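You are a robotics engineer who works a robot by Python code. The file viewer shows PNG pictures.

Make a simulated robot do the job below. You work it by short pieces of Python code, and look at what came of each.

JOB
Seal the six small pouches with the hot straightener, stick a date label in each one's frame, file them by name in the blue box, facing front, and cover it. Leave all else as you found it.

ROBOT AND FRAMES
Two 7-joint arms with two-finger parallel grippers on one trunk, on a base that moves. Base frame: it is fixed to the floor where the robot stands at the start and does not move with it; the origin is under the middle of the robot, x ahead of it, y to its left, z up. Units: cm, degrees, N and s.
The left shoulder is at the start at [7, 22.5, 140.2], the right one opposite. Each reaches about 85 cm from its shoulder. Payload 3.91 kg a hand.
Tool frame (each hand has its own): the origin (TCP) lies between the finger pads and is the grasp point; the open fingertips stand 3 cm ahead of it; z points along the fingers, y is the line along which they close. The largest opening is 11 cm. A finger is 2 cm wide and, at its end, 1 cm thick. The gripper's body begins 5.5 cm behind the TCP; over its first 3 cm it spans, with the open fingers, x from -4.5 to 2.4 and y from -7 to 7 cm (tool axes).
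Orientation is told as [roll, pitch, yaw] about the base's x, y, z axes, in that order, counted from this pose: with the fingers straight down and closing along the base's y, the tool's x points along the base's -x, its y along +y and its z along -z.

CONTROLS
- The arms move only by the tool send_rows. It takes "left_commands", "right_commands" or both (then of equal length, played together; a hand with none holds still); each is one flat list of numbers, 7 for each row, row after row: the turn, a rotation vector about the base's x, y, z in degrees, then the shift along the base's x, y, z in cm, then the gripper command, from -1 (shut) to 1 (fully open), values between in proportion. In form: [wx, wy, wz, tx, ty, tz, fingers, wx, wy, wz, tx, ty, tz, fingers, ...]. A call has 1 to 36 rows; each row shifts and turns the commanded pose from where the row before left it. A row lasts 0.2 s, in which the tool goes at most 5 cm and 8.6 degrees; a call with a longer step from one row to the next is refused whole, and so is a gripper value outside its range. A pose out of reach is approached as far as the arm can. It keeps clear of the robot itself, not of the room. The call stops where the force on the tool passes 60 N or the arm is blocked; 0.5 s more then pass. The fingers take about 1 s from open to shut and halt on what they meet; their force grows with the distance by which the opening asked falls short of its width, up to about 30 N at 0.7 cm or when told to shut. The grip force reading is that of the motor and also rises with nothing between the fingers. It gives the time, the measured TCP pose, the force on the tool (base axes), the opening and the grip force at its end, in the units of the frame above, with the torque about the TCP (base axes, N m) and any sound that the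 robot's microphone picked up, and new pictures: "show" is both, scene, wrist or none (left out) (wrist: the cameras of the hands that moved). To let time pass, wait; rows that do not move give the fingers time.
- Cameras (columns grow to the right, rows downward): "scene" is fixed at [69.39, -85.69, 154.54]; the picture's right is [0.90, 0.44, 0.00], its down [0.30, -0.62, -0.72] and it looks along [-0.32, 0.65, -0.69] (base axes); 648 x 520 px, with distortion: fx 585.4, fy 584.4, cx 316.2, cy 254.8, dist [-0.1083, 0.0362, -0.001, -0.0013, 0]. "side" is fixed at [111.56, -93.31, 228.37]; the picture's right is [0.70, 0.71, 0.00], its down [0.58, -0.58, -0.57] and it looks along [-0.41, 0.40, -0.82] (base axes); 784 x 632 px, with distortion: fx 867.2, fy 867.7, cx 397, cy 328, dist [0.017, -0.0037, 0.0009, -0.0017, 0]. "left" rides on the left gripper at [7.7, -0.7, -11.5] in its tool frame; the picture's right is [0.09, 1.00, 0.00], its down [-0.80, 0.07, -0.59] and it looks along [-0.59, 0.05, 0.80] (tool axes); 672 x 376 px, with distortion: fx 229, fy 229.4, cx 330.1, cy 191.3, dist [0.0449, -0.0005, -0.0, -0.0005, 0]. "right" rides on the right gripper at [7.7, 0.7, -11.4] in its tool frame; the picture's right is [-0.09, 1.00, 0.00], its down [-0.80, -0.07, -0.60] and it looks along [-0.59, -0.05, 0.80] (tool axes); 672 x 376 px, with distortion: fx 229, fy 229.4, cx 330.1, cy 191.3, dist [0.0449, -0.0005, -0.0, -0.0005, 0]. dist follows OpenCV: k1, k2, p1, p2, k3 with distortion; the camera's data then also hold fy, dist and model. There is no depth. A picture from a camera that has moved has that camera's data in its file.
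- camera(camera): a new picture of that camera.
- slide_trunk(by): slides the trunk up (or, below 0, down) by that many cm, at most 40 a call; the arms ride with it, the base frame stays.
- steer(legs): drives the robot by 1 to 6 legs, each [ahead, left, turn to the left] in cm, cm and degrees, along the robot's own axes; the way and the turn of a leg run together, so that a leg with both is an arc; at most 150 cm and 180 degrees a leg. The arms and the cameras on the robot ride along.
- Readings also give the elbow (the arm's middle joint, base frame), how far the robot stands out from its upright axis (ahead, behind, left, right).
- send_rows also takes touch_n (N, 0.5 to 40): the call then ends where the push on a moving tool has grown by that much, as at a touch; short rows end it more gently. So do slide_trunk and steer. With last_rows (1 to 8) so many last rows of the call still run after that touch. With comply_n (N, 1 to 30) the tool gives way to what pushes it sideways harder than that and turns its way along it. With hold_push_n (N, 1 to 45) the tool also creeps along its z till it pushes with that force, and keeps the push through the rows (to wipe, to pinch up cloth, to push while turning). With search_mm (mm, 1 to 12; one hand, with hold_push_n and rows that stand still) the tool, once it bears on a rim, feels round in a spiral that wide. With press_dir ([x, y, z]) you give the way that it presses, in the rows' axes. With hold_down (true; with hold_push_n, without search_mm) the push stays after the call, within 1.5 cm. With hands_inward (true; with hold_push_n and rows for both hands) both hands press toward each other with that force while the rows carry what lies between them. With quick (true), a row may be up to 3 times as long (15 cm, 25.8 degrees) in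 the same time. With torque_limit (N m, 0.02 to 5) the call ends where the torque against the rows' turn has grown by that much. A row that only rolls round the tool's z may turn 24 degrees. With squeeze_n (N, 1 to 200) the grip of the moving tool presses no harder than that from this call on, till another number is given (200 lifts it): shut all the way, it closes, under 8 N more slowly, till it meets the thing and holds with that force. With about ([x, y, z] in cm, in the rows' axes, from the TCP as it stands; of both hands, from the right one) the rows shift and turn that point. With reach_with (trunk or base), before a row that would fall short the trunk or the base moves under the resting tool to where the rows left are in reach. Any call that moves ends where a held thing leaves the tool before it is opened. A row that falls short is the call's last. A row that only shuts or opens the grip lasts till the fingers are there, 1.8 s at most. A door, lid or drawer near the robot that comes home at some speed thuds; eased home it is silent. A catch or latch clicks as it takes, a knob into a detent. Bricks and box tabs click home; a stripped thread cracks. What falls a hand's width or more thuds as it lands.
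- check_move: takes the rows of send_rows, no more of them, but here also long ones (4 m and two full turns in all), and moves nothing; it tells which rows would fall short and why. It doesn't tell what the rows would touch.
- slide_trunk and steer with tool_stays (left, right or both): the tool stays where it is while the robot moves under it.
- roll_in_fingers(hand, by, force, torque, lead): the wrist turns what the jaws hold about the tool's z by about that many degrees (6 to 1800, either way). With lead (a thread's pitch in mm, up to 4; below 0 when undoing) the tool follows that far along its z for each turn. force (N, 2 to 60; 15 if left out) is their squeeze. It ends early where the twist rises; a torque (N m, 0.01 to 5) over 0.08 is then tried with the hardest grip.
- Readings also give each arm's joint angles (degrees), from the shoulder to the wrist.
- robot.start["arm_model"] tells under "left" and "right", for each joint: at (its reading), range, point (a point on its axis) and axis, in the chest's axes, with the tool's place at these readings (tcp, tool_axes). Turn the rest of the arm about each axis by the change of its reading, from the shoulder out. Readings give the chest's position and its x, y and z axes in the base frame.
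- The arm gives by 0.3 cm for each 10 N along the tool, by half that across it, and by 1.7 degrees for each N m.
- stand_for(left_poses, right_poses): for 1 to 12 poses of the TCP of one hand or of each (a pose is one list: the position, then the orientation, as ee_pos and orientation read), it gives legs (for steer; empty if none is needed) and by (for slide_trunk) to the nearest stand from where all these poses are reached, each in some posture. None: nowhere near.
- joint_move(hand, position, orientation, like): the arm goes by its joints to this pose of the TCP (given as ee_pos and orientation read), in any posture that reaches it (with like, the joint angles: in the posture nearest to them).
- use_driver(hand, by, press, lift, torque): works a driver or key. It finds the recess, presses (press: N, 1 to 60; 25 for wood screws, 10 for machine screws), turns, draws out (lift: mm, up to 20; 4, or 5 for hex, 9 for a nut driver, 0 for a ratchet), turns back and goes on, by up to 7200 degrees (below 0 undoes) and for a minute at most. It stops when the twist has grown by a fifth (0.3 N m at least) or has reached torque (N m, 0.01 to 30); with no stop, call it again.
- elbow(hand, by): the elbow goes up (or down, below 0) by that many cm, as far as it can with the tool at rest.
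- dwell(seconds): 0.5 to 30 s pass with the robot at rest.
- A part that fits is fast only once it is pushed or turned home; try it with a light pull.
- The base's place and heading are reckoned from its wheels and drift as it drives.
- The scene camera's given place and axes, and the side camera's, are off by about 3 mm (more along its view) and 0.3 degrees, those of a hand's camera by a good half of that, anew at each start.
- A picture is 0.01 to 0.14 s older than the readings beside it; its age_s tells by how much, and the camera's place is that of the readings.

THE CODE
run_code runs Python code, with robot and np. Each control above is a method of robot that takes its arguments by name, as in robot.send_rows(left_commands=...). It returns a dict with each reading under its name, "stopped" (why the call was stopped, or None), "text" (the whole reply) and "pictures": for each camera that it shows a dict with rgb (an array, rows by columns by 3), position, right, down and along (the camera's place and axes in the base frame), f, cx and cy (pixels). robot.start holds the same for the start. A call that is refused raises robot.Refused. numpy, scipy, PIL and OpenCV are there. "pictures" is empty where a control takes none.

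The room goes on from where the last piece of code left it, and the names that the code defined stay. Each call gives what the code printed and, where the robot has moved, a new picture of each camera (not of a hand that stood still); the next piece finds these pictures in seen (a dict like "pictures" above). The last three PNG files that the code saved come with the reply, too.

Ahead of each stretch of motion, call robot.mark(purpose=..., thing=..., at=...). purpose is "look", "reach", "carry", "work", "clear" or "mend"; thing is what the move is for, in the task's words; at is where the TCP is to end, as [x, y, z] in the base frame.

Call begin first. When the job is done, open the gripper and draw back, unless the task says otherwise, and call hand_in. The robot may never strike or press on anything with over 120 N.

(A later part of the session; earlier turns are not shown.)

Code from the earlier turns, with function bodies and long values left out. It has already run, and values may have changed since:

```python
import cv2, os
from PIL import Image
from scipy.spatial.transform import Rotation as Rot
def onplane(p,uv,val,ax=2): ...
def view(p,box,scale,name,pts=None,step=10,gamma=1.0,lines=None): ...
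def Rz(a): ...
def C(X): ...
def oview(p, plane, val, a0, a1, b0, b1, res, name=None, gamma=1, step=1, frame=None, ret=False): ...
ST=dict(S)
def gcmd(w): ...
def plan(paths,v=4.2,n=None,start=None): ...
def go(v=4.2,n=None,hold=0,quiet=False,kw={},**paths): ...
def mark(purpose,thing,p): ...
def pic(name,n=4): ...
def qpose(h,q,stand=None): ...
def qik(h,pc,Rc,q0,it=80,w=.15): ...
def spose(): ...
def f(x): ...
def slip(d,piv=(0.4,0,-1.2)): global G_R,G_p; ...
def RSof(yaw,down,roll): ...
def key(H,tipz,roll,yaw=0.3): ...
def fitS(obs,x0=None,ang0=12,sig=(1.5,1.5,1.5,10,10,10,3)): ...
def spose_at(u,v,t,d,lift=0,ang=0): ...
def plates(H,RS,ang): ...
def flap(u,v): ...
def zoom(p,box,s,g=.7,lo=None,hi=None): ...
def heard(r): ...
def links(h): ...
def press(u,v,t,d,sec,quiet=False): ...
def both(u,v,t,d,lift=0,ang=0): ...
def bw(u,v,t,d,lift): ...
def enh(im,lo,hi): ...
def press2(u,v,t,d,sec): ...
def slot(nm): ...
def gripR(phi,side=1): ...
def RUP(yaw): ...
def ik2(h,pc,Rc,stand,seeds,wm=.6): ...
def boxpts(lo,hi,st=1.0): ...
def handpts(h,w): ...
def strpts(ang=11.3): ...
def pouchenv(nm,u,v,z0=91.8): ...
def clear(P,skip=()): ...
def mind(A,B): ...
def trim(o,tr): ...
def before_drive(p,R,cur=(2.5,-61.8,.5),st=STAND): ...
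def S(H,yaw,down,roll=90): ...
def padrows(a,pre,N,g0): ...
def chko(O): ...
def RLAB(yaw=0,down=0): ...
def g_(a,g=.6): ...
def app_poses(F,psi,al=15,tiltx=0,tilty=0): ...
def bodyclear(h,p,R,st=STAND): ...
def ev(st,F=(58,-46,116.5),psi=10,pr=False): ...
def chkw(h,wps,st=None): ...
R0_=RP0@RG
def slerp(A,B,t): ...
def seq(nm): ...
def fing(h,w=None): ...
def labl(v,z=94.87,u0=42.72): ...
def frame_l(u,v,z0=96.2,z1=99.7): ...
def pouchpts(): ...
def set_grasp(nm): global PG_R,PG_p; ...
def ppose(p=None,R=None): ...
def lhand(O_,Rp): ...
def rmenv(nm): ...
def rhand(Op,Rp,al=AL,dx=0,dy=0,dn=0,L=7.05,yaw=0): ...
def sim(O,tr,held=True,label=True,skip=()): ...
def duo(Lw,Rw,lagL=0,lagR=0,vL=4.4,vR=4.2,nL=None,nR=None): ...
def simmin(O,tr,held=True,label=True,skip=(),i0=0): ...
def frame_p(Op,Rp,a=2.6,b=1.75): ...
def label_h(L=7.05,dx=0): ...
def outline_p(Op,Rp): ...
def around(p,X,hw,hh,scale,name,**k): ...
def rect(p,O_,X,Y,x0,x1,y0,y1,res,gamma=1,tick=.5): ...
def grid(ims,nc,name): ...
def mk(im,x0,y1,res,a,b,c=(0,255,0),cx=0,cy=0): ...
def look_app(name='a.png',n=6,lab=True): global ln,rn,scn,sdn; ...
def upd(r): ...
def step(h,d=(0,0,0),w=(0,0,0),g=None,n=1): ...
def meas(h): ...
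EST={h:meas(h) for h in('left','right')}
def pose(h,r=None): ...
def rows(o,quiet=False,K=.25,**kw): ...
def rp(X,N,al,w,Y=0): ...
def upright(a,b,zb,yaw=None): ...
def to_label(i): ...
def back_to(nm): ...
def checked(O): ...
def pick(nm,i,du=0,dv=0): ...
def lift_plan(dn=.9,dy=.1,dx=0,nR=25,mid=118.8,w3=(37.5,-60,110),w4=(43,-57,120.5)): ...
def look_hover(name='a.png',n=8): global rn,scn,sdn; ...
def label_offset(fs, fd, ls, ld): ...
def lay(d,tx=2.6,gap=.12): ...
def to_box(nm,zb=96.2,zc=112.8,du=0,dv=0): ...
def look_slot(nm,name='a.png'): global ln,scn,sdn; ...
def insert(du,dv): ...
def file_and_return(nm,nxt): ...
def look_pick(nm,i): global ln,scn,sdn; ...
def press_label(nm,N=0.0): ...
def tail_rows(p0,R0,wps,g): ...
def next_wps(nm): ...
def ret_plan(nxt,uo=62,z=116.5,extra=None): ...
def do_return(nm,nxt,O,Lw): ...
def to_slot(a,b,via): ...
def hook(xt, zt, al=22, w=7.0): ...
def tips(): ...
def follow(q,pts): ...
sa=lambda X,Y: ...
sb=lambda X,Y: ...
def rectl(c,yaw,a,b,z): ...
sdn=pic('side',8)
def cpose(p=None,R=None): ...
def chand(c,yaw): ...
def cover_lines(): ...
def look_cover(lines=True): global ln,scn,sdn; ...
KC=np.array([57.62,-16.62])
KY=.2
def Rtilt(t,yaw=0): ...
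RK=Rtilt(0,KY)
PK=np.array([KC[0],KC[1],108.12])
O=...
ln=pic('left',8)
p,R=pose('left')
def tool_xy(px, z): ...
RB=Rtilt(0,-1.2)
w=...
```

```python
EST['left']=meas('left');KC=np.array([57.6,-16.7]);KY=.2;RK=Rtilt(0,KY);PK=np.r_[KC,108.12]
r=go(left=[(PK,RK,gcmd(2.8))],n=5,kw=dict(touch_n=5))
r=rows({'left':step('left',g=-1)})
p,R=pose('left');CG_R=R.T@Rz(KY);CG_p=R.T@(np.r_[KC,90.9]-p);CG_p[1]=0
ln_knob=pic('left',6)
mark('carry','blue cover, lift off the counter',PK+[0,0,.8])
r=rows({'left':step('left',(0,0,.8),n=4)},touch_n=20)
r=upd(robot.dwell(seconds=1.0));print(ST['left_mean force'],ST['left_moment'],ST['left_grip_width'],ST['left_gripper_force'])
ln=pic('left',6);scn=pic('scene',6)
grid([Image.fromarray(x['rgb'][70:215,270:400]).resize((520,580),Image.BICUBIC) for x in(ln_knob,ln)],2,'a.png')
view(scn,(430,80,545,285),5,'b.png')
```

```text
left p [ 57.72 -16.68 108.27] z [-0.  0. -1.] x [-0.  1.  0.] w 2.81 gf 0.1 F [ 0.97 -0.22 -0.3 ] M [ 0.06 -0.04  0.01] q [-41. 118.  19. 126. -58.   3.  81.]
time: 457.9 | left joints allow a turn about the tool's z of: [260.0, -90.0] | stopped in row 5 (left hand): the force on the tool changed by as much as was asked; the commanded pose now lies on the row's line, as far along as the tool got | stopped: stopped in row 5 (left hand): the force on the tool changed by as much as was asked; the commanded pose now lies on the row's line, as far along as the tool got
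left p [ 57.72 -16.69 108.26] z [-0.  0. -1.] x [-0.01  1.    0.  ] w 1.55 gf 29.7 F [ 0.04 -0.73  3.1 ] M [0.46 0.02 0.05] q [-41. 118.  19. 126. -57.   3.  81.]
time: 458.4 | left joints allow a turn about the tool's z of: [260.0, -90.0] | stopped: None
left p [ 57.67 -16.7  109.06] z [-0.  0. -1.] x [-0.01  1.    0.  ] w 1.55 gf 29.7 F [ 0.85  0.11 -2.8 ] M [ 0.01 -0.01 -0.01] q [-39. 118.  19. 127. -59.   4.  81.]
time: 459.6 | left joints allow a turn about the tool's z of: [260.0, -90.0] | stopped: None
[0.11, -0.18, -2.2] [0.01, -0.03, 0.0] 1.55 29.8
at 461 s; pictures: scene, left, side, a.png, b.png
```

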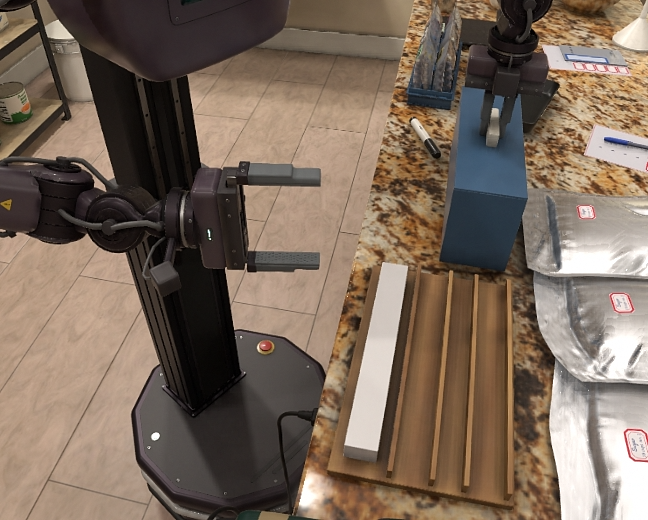

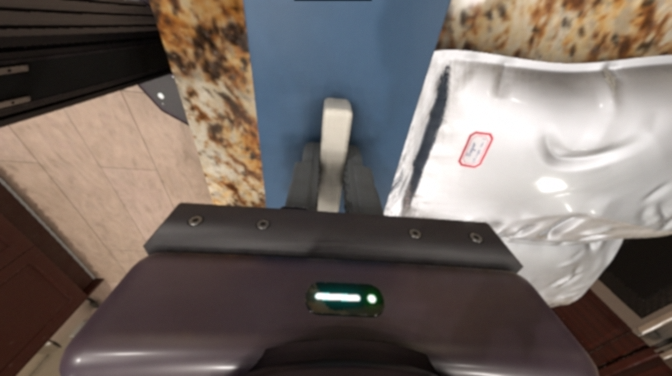

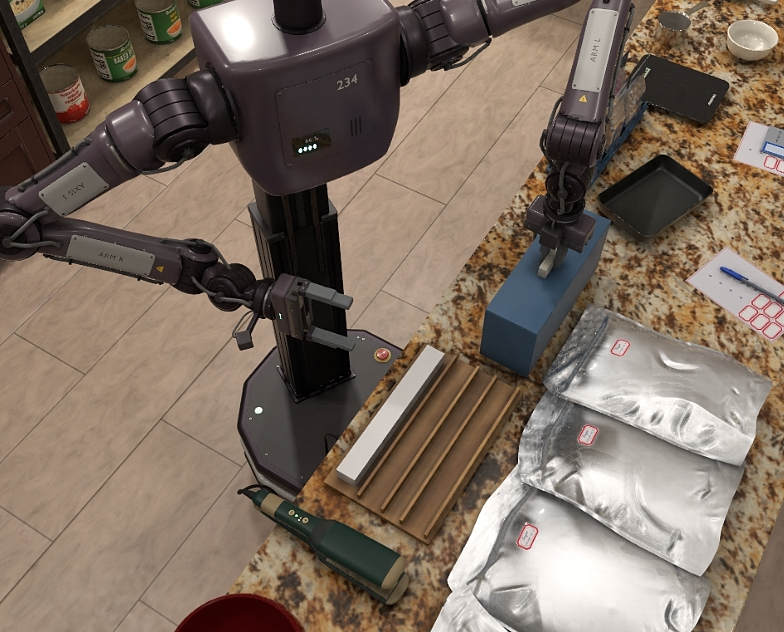

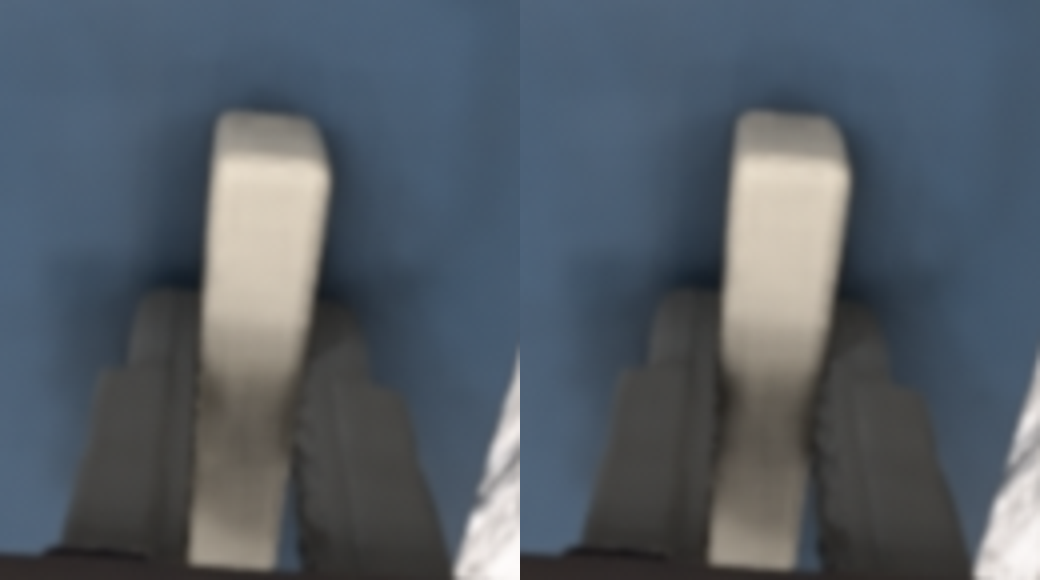

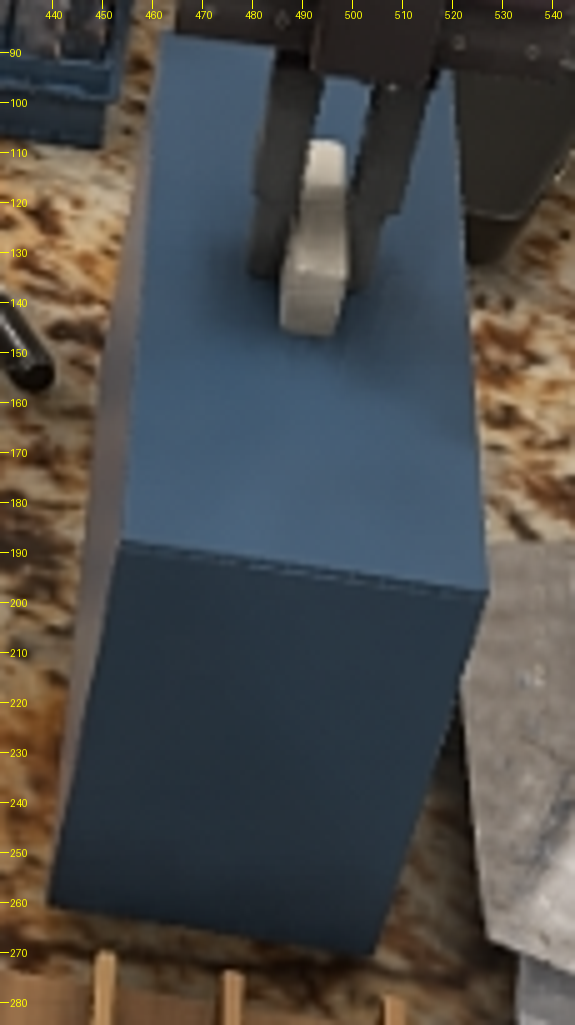

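```python
ln_knob=ln
def kshift():
    a=cv2.cvtColor(ln_knob['rgb'],cv2.COLOR_RGB2GRAY).astype(np.float32);b=cv2.cvtColor(pic('left',4)['rgb'],cv2.COLOR_RGB2GRAY).astype(np.float32)
    t=a[88:125,315:362];m=cv2.matchTemplate(b[73:140,300:377],t,cv2.TM_CCOEFF_NORMED);j,i=np.unravel_index(m.argmax(),m.shape)
    f=lambda a,b,c:(a-c)/(2*(a-2*b+c))
    if 0<i<m.shape[1]-1 and 0<j<m.shape[0]-1: return np.round([i-15+f(*m[j,i-1:i+2]),j-15+f(*m[j-1:j+2,i]),m.max()],2)
    return np.array([i-15,j-15,m.max()])
wps=[chand((57.6,-16.4,94),KY),chand((57.6,-12.5,97.5),KY)]
wp2=[chand((57.3,0,104.5),0),chand((55.5,15,109.5),-1.2),chand((49.5,28,110.1),-1.2),chand((47.1,31.7,109.5),-1.2),chand((46.98,31.8,108.5),-1.2)]
mark('carry','blue cover over the box',wp2[-1][0])
O,tr=plan({'left':[(p,R,-1) for p,R in wps]},1.8);assert checked(O)
r=rows(O);k=kshift();print(k)
assert not r['stopped'] and abs(k[0])<1 and abs(k[1])<1
O,tr=plan({'left':[(p,R,-1) for p,R in wp2]},2.7);assert checked(O)
r=rows(O);print(kshift())
look_cover();view(ln,(200,0,460,215),3,'c.png')
```

```text
6 every row is in reach
left p [ 57.56 -12.51 114.88] z [-0.  0. -1.] x [-0.01  1.    0.  ] w 1.55 gf 29.7 F [ 0.85  0.11 -2.3 ] M [ 0.01 -0.    0.03] q [-10. 110.   2. 130. -71.  10.  74.]
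time: 462.3 | left joints allow a turn about the tool's z of: [250.0, -100.0] | stopped: None
[-0.15 -0.1   1.  ]
22 every row is in reach
left p [ 46.97  31.82 125.85] z [ 0.  0. -1.] x [0.02 1.   0.  ] w 1.55 gf 30.0 F [ 0.14  0.17 -2.5 ] M [-0.04  0.01 -0.02] q [ 39. 145. -79.  90. -65.  39. -14.]
time: 467.4 | left joints allow a turn about the tool's z of: [160.0, -190.0] | stopped: None
[-0.25  0.14  1.  ]
cover [ 46.97  31.81 108.49] knob shift px 10.724565217391305
at 467 s; pictures: scene, left, side, a.png, b.png, c.png
```

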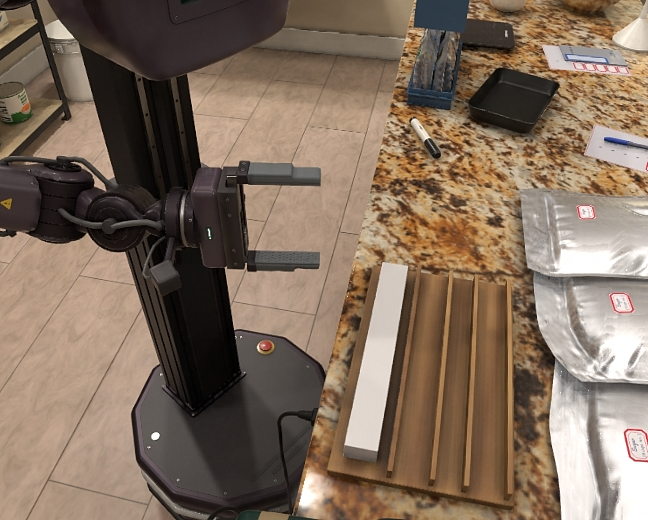

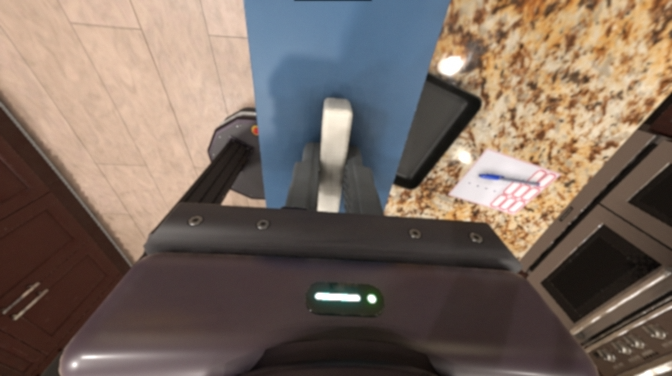

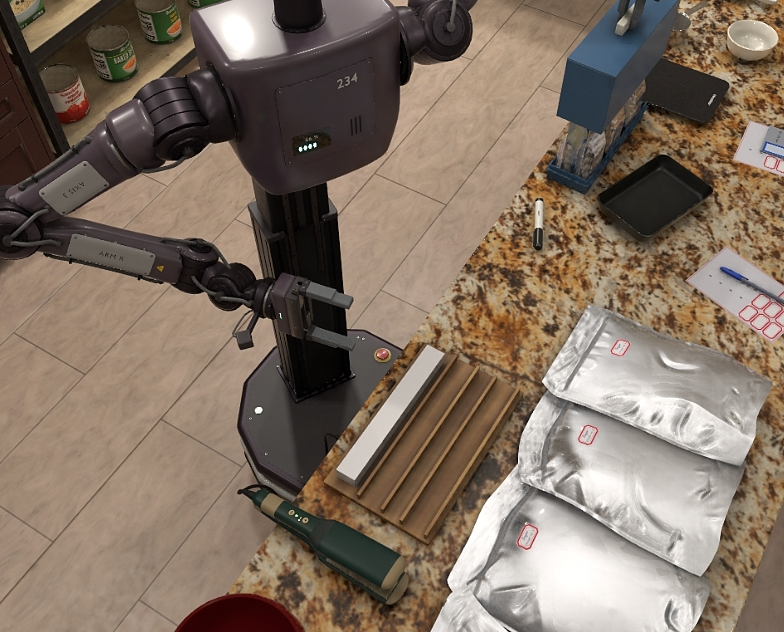

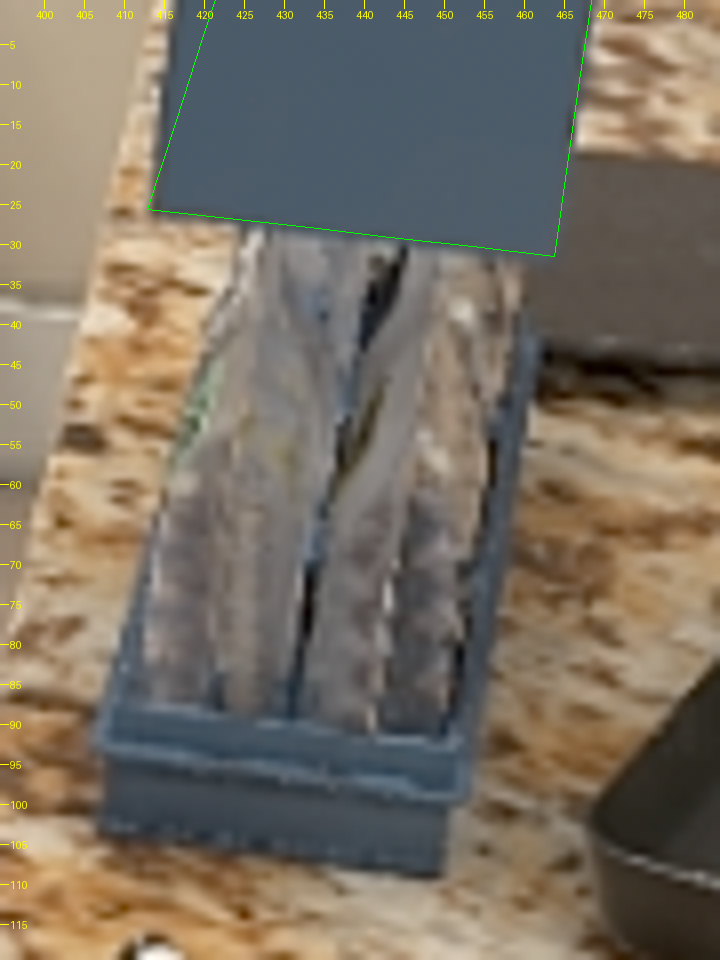

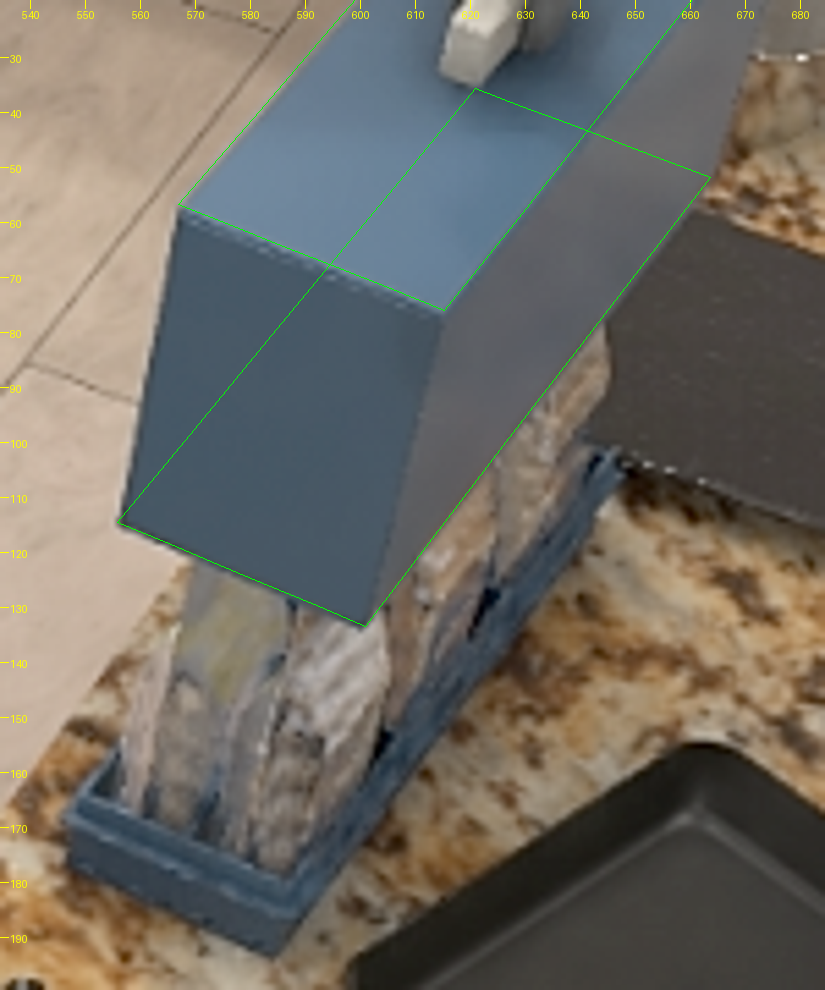

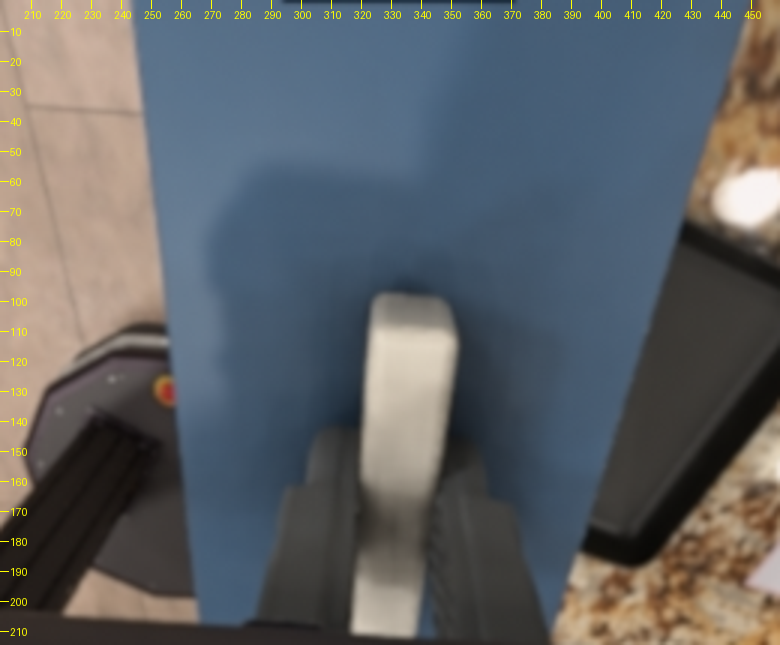

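```python
p1,R1=chand((46.96,31.68,107.9),-1.1);p2,_=chand((46.96,31.68,95.55),-1.1)
mark('carry','blue cover down over the pouches',p2)
O1,_=plan({'left':[(p1,R1,-1)]},n=2)
O={'left':np.r_[O1['left'],step('left',(0,0,-1.2),n=3),step('left',(0,0,p2[2]-p1[2]+1.2),n=11)]};assert checked(O)
r=rows(O,touch_n=3.5);print(kshift())
look_cover()
grid([oview(c,'v',16.6,40.5,53,99,89.5,48,gamma=.6,step=.5) for c in(scn,sdn)],2,'c.png')
```

```text
16 every row is in reach
left p [ 46.94  31.7  112.93] z [ 0.  0. -1.] x [0.02 1.   0.  ] w 1.55 gf 30.0 F [ 0.37 -0.19 -2.3 ] M [ 0.02 -0.01 -0.03] q [ 49. 136. -95.  92. -53.  26.  -8.]
time: 473.9 | left joints allow a turn about the tool's z of: [230.0, -190.0] | stopped: None
[-0.22  0.26  1.  ]
cover [46.94 31.69 95.56] knob shift px 11.419420289855072
at 474 s; pictures: scene, left, side, a.png, b.png, c.png
```

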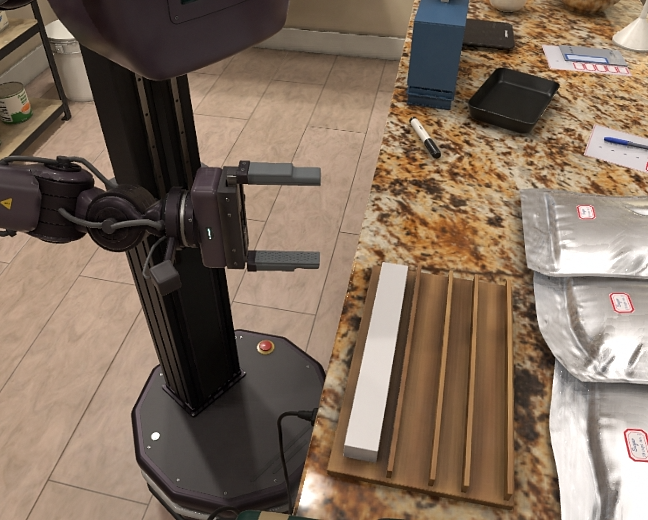

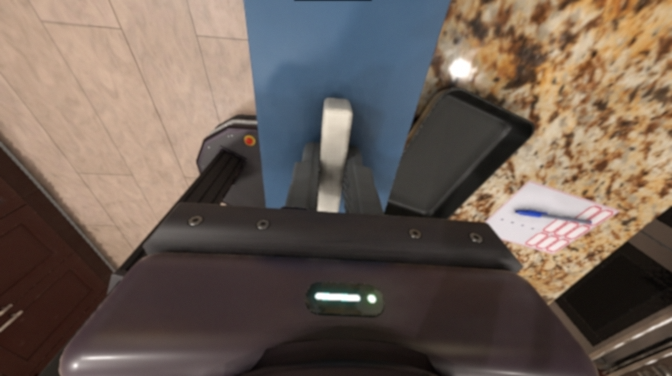

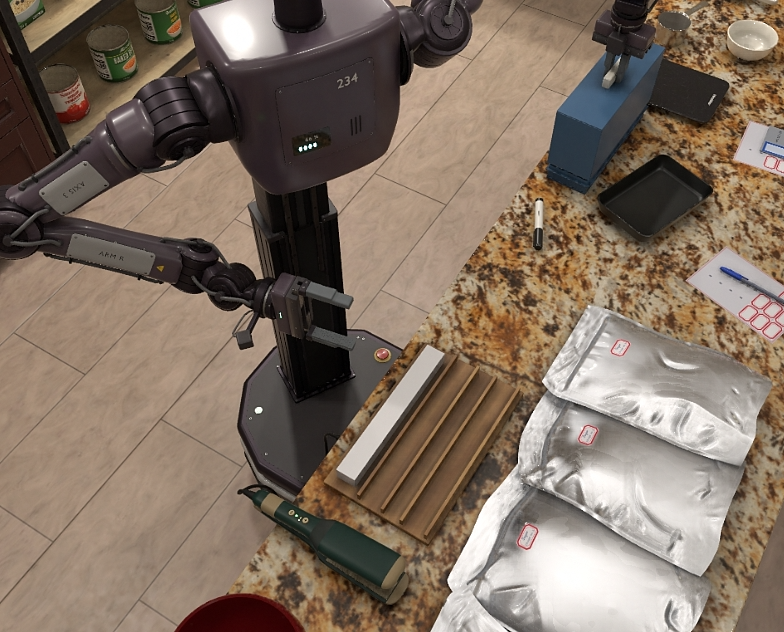

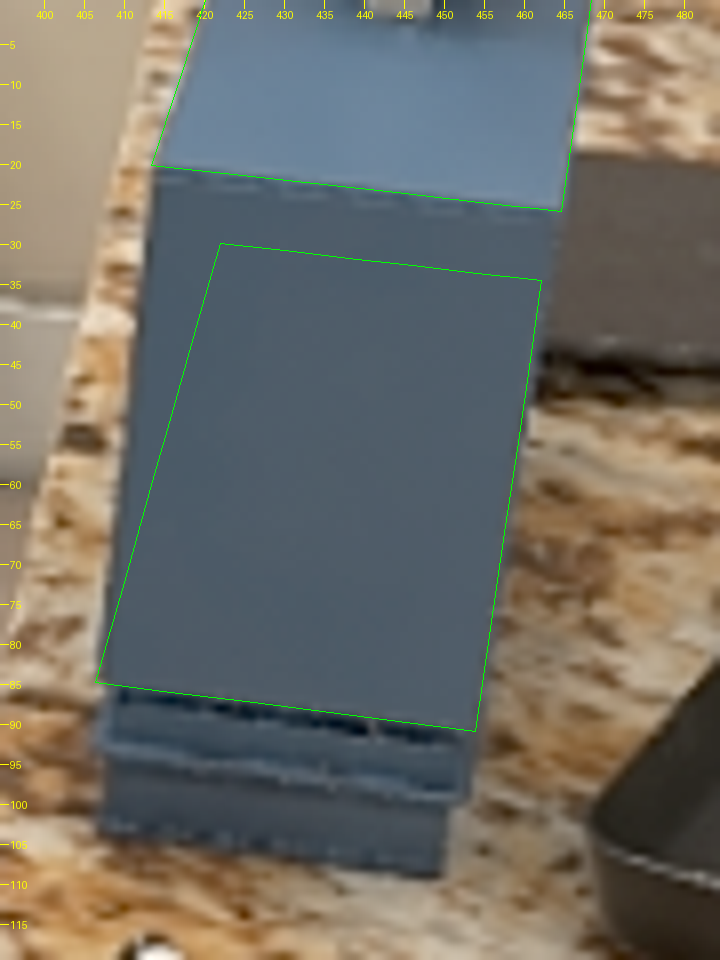

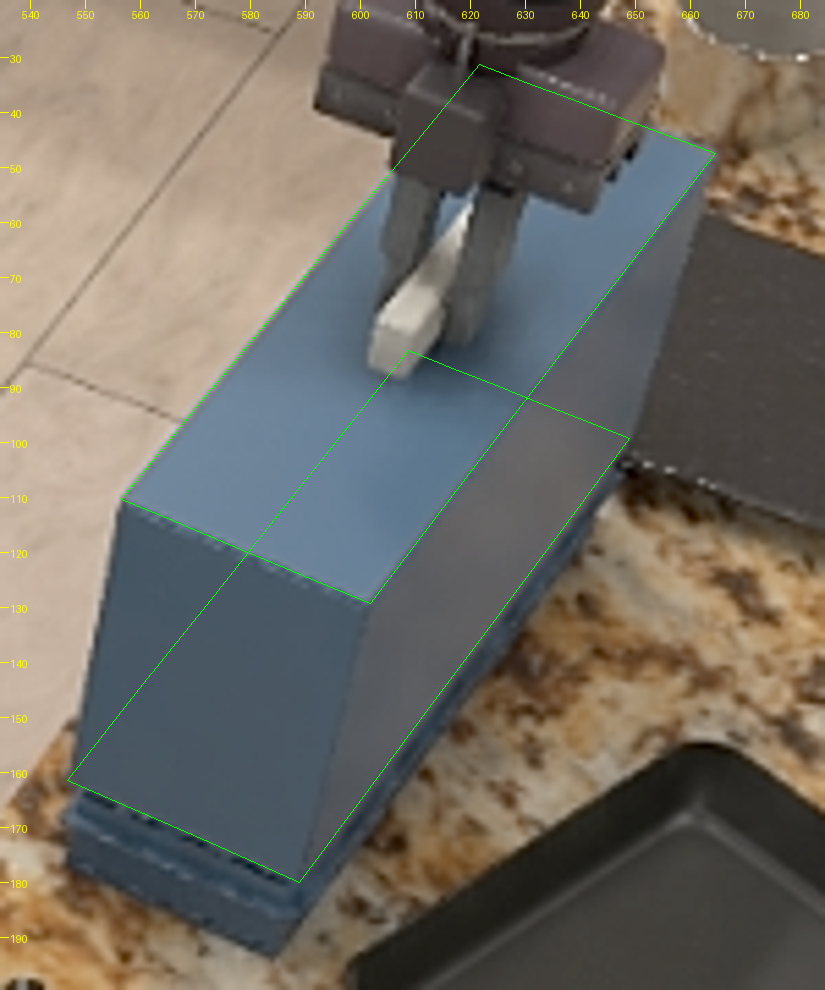

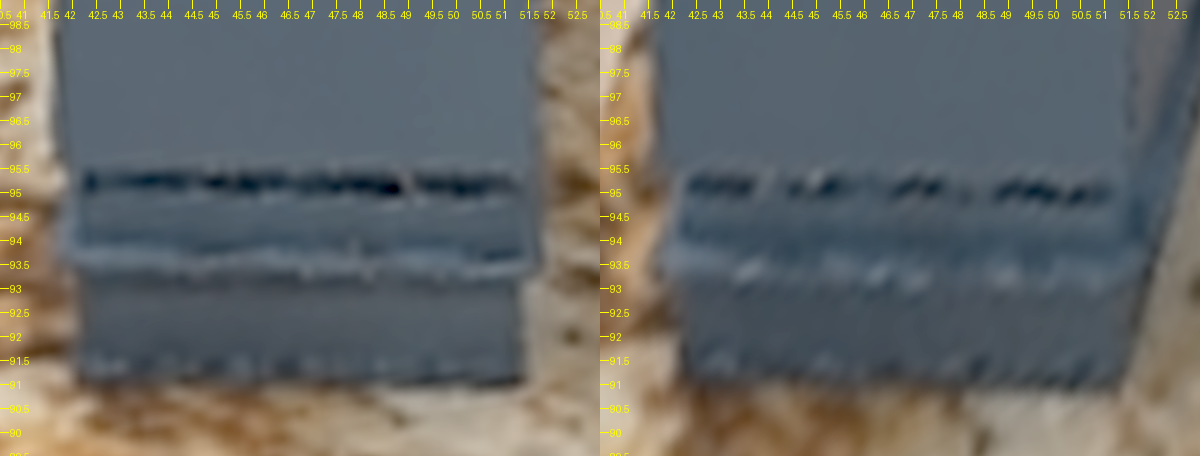

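```python
p1,R1=chand((46.98,31.58,95.3),-1.22)
mark('carry','blue cover onto the box',p1-[0,0,1.6])
O1,_=plan({'left':[(p1,R1,-1)]},n=2)
O={'left':np.r_[O1['left'],step('left',(0,0,-2.0),n=10)]}
r=rows(O,touch_n=5);print(r['text'][-300:]);print(kshift())
look_cover()
grid([oview(c,'v',16.6,40.5,53,99,89.5,48,gamma=.6,step=.5) for c in(scn,sdn)],2,'c.png')
```

```text
left p [ 46.94  31.69 111.24] z [ 0.  0. -1.] x [0.02 1.   0.  ] w 1.55 gf 30.0 F [ 0.93  3.58 -2.4 ] M [-0.17 -0.    0.03] q [ 52. 134. -97.  91. -53.  24.  -8.]
time: 476.8 | left joints allow a turn about the tool's z of: [230.0, -190.0] | heard: snap | stopped in row 12 (left hand): the force on the tool changed by as much as was asked; the commanded pose now lies on the row's line, as far along as the tool got | stopped: stopped in row 12 (left hand): the force on the tool changed by as much as was asked; the commanded pose now lies on the row's line, as far along as the tool got
st position: [16.91, -23.54, 140.22]
chest axes: [[0.9587, -0.2844, -0.0005], [0.2844, 0.9587, -0.0023], [0.0011, 0.002, 1.0]]
heard: snap
stopped in row 12 (left hand): the force on the tool changed by as much as was asked; the commanded pose now lies on the row's line, as far along as the tool got
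[-0.18  0.24  1.  ]
cover [46.94 31.71 93.87] knob shift px 11.213478260869564
at 477 s; pictures: scene, left, side, a.png, b.png, c.png
```

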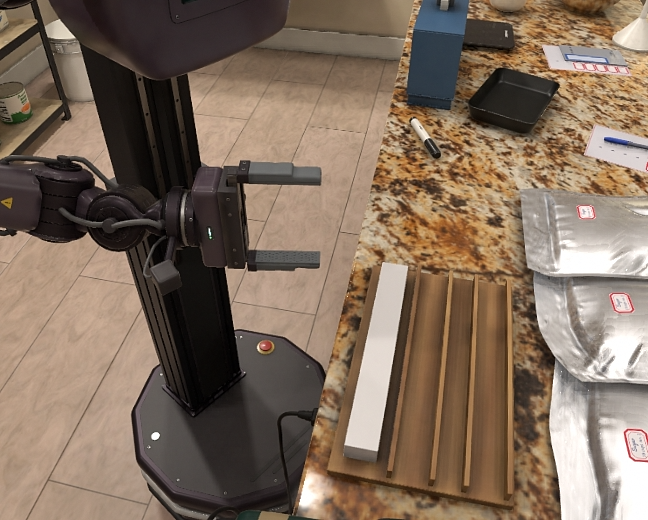

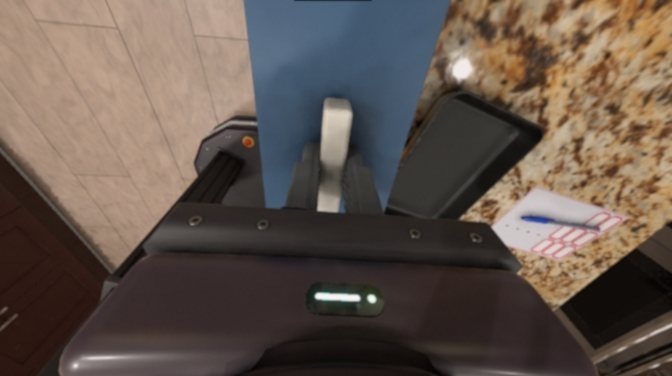

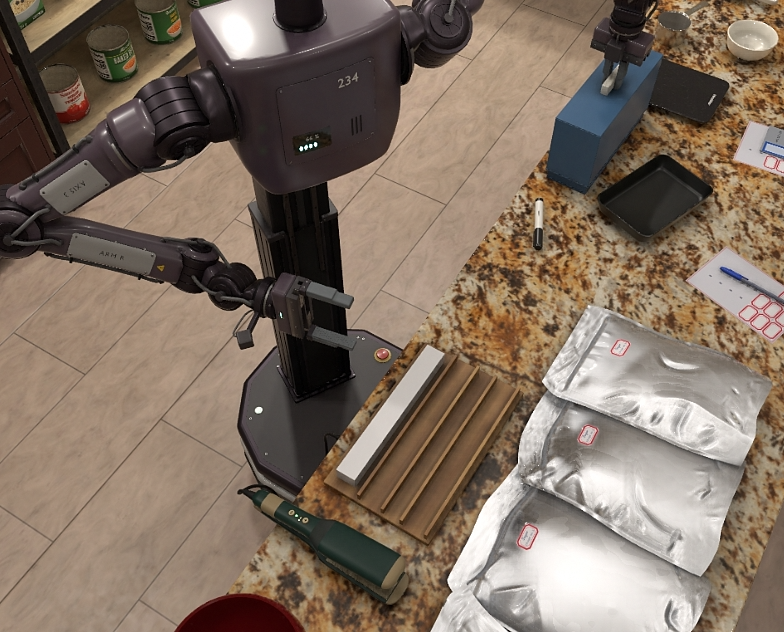

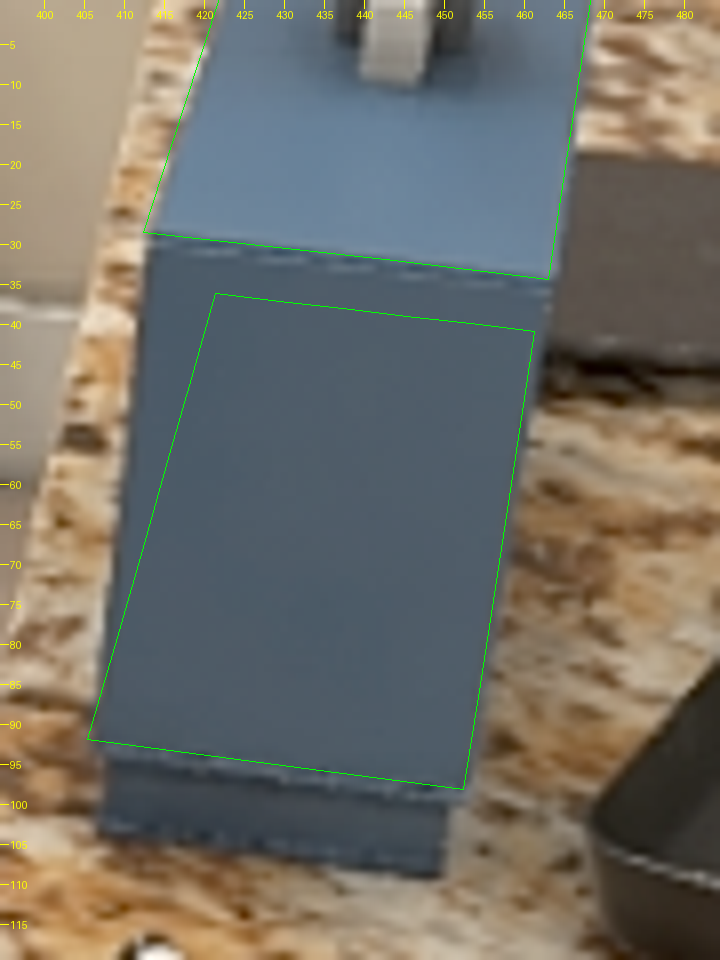

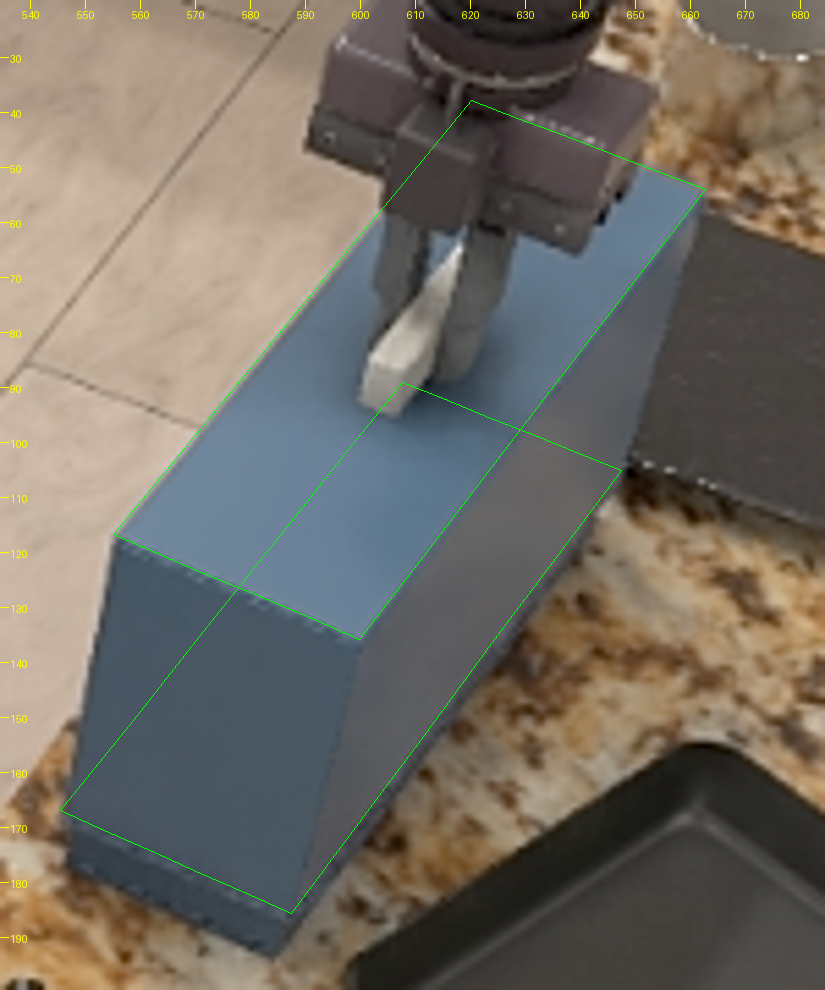

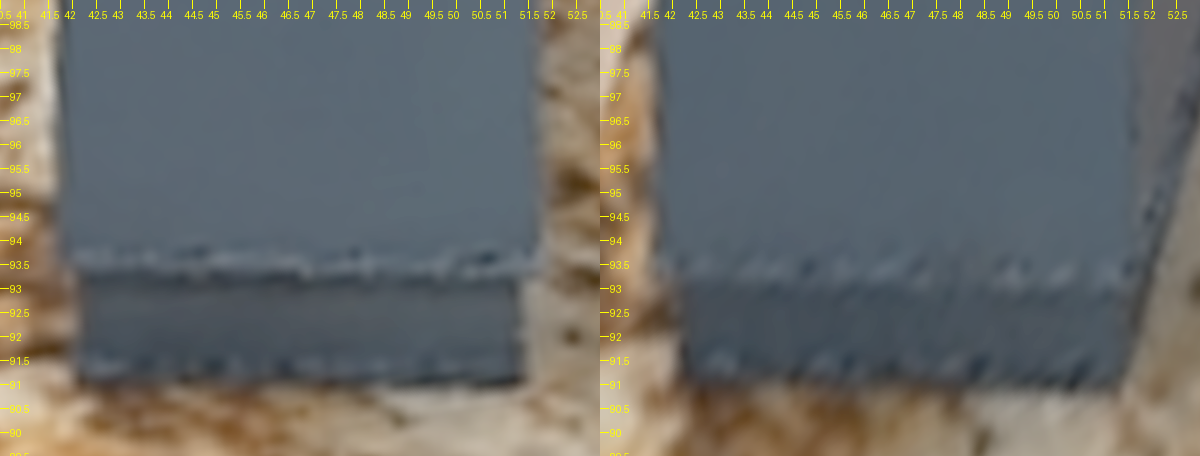

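```python
p,R=pose('left');mark('work','press the blue cover home',p-[0,0,.4])
r=rows({'left':step('left',(0,.04,-.7),n=5)},touch_n=17);print(r['text'][-200:]);print(kshift(),cpose()[0])
r=upd(robot.dwell(seconds=.6));print(ST['left_mean force'],ST['left_moment'],heard(r))
look_cover(False)
grid([oview(c,'v',16.6,40.5,53,99,89.5,48,gamma=.6,step=.5) for c in(scn,sdn)],2,'c.png')
```

```text
left p [ 46.94  31.7  111.24] z [ 0.  0. -1.] x [0.02 1.   0.  ] w 1.55 gf 30.5 F [-0.65 -0.16  3.3 ] M [-0.21  0.06 -0.04] q [ 52. 134. -97.  91. -52.  25.  -8.]
time: 478.7 | left joints allow a turn about the tool's z of: [230.0, -190.0] | stopped in row 5 (left hand): the force on the tool changed by as much as was asked; the commanded pose now lies on the row's line, as far along as the tool got | stopped: stopped in row 5 (left hand): the force on the tool changed by as much as was asked; the commanded pose now lies on the row's line, as far along as the tool got
.9587, -0.0006], [0.0008, 0.0004, 1.0]]
stopped in row 5 (left hand): the force on the tool changed by as much as was asked; the commanded pose now lies on the row's line, as far along as the tool got
[-0.18  0.23  1.  ] [46.94 31.72 93.87]
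[-0.44, 0.07, 2.65] [-0.25, -0.18, 0.0] []
cover [46.94 31.72 93.87] knob shift px 11.48304347826087
at 479 s; pictures: scene, side, a.png, b.png, c.png
```

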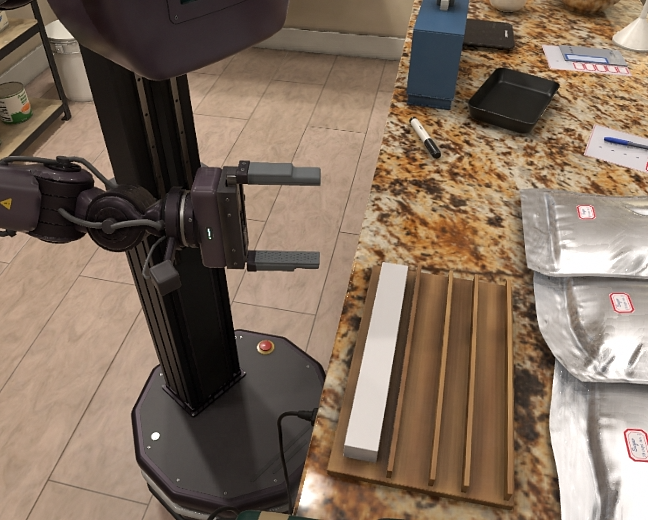

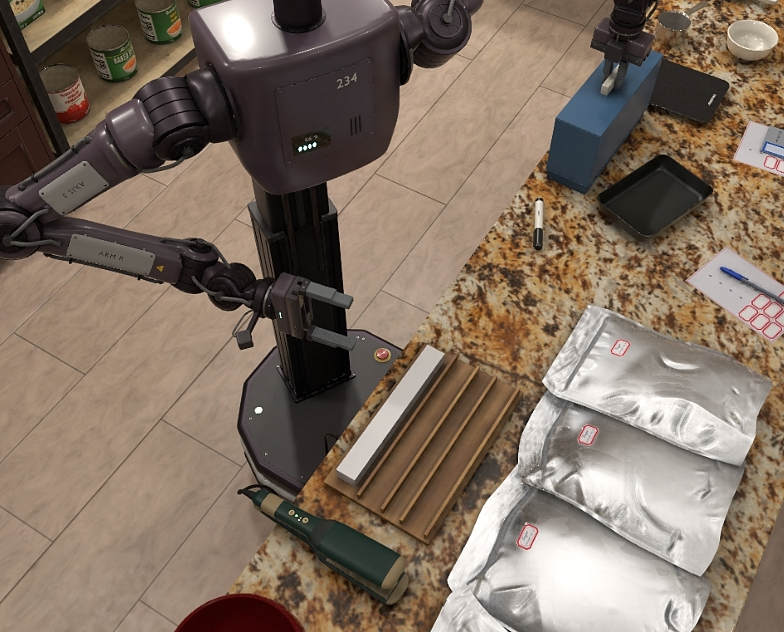

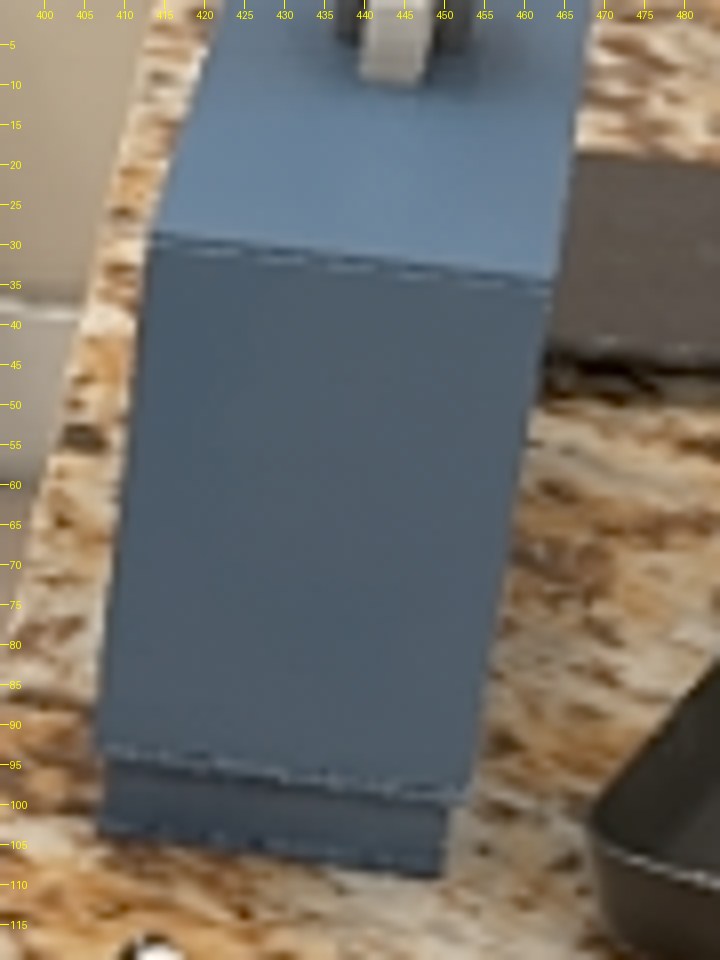

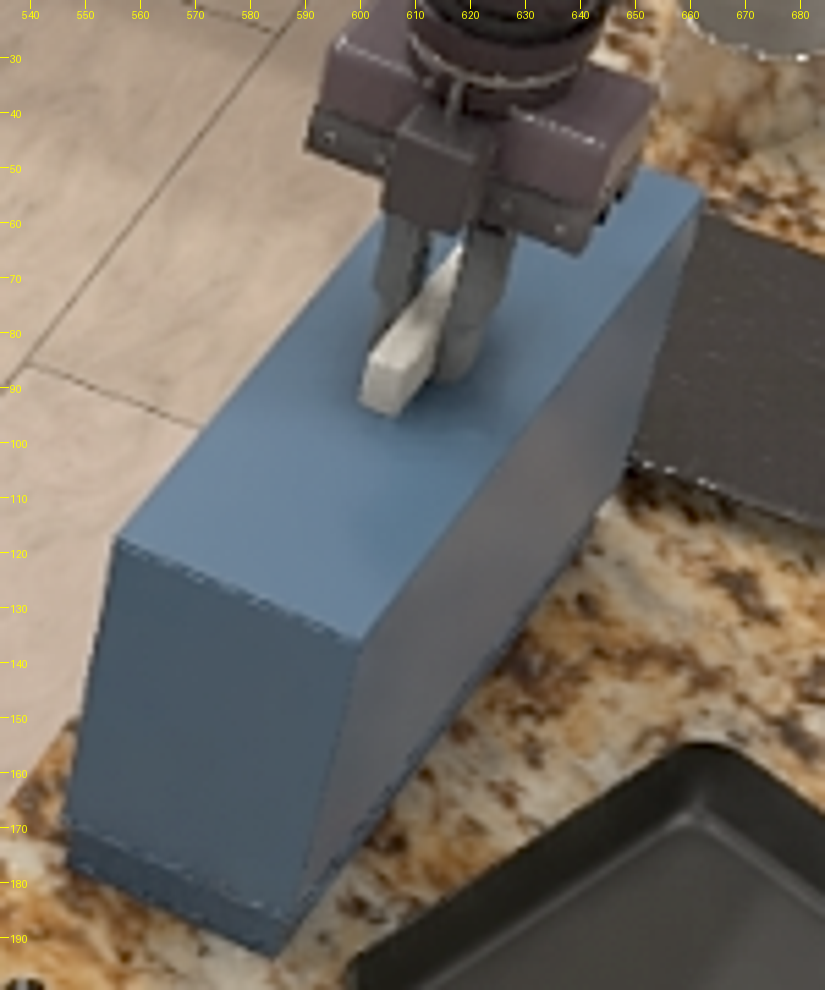

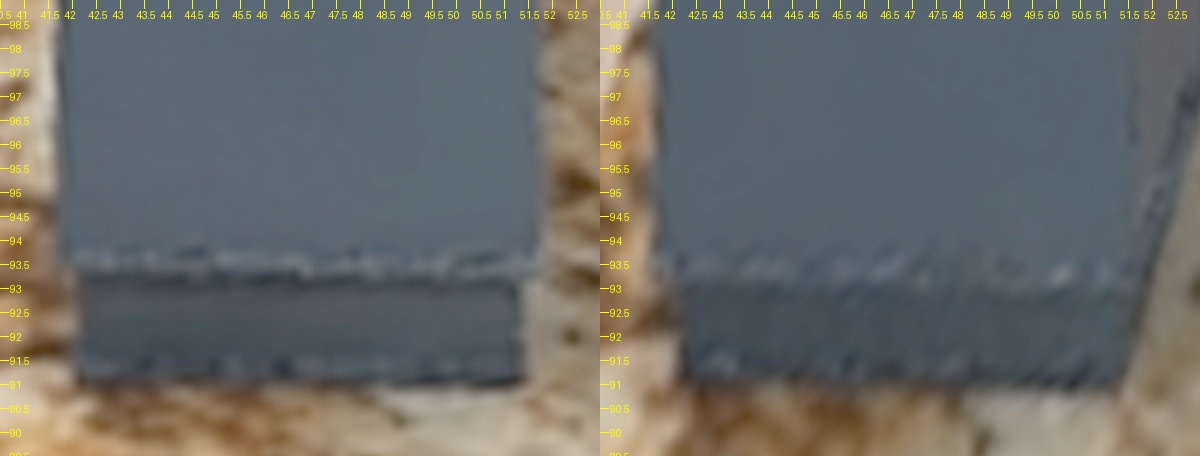

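```python
p,R=pose('left');E_=np.array([35,30,120.])
wps=[(p+[0,0,4.5],R,gcmd(5)),(p+[-4,-.5,8],slerp(R,R0_,.5),1),(E_,R0_,1)]
print(chkw('left',wps))
mark('clear','blue cover, pressed home',E_)
r=rows({'left':step('left',g=gcmd(4))},quiet=True);print(ST['left_grip_width']);assert ST['left_grip_width']>3.5
O,tr=plan({'left':wps},4.0);assert checked(O)
r=rows(O);print(heard(r))
scn=pic('scene',12);sdn=pic('side',12)
view(sdn,(520,40,730,260),4,'a.png',gamma=.8)
s0=robot.start['pictures']
grid([Image.fromarray(s0['side']['rgb']),Image.fromarray(sdn['rgb'])],2,'b.png')
grid([Image.fromarray(s0['scene']['rgb']),Image.fromarray(scn['rgb'])],2,'c.png')
```

```text
every row is in reach
4.05
7 every row is in reach
left p [ 34.96  29.97 119.98] z [ 0.   -0.26 -0.97] x [-0.    0.97 -0.26] w 11.0 gf 0.1 F [-0.03  0.31  0.3 ] M [-0.01  0.    0.02] q [  -8.  131. -128.   93.   59.   50.   42.]
time: 484.9 | left joints allow a turn about the tool's z of: [220.0, -160.0] | stopped: None
[]
at 485 s; pictures: scene, left, side, a.png, b.png, c.png
```

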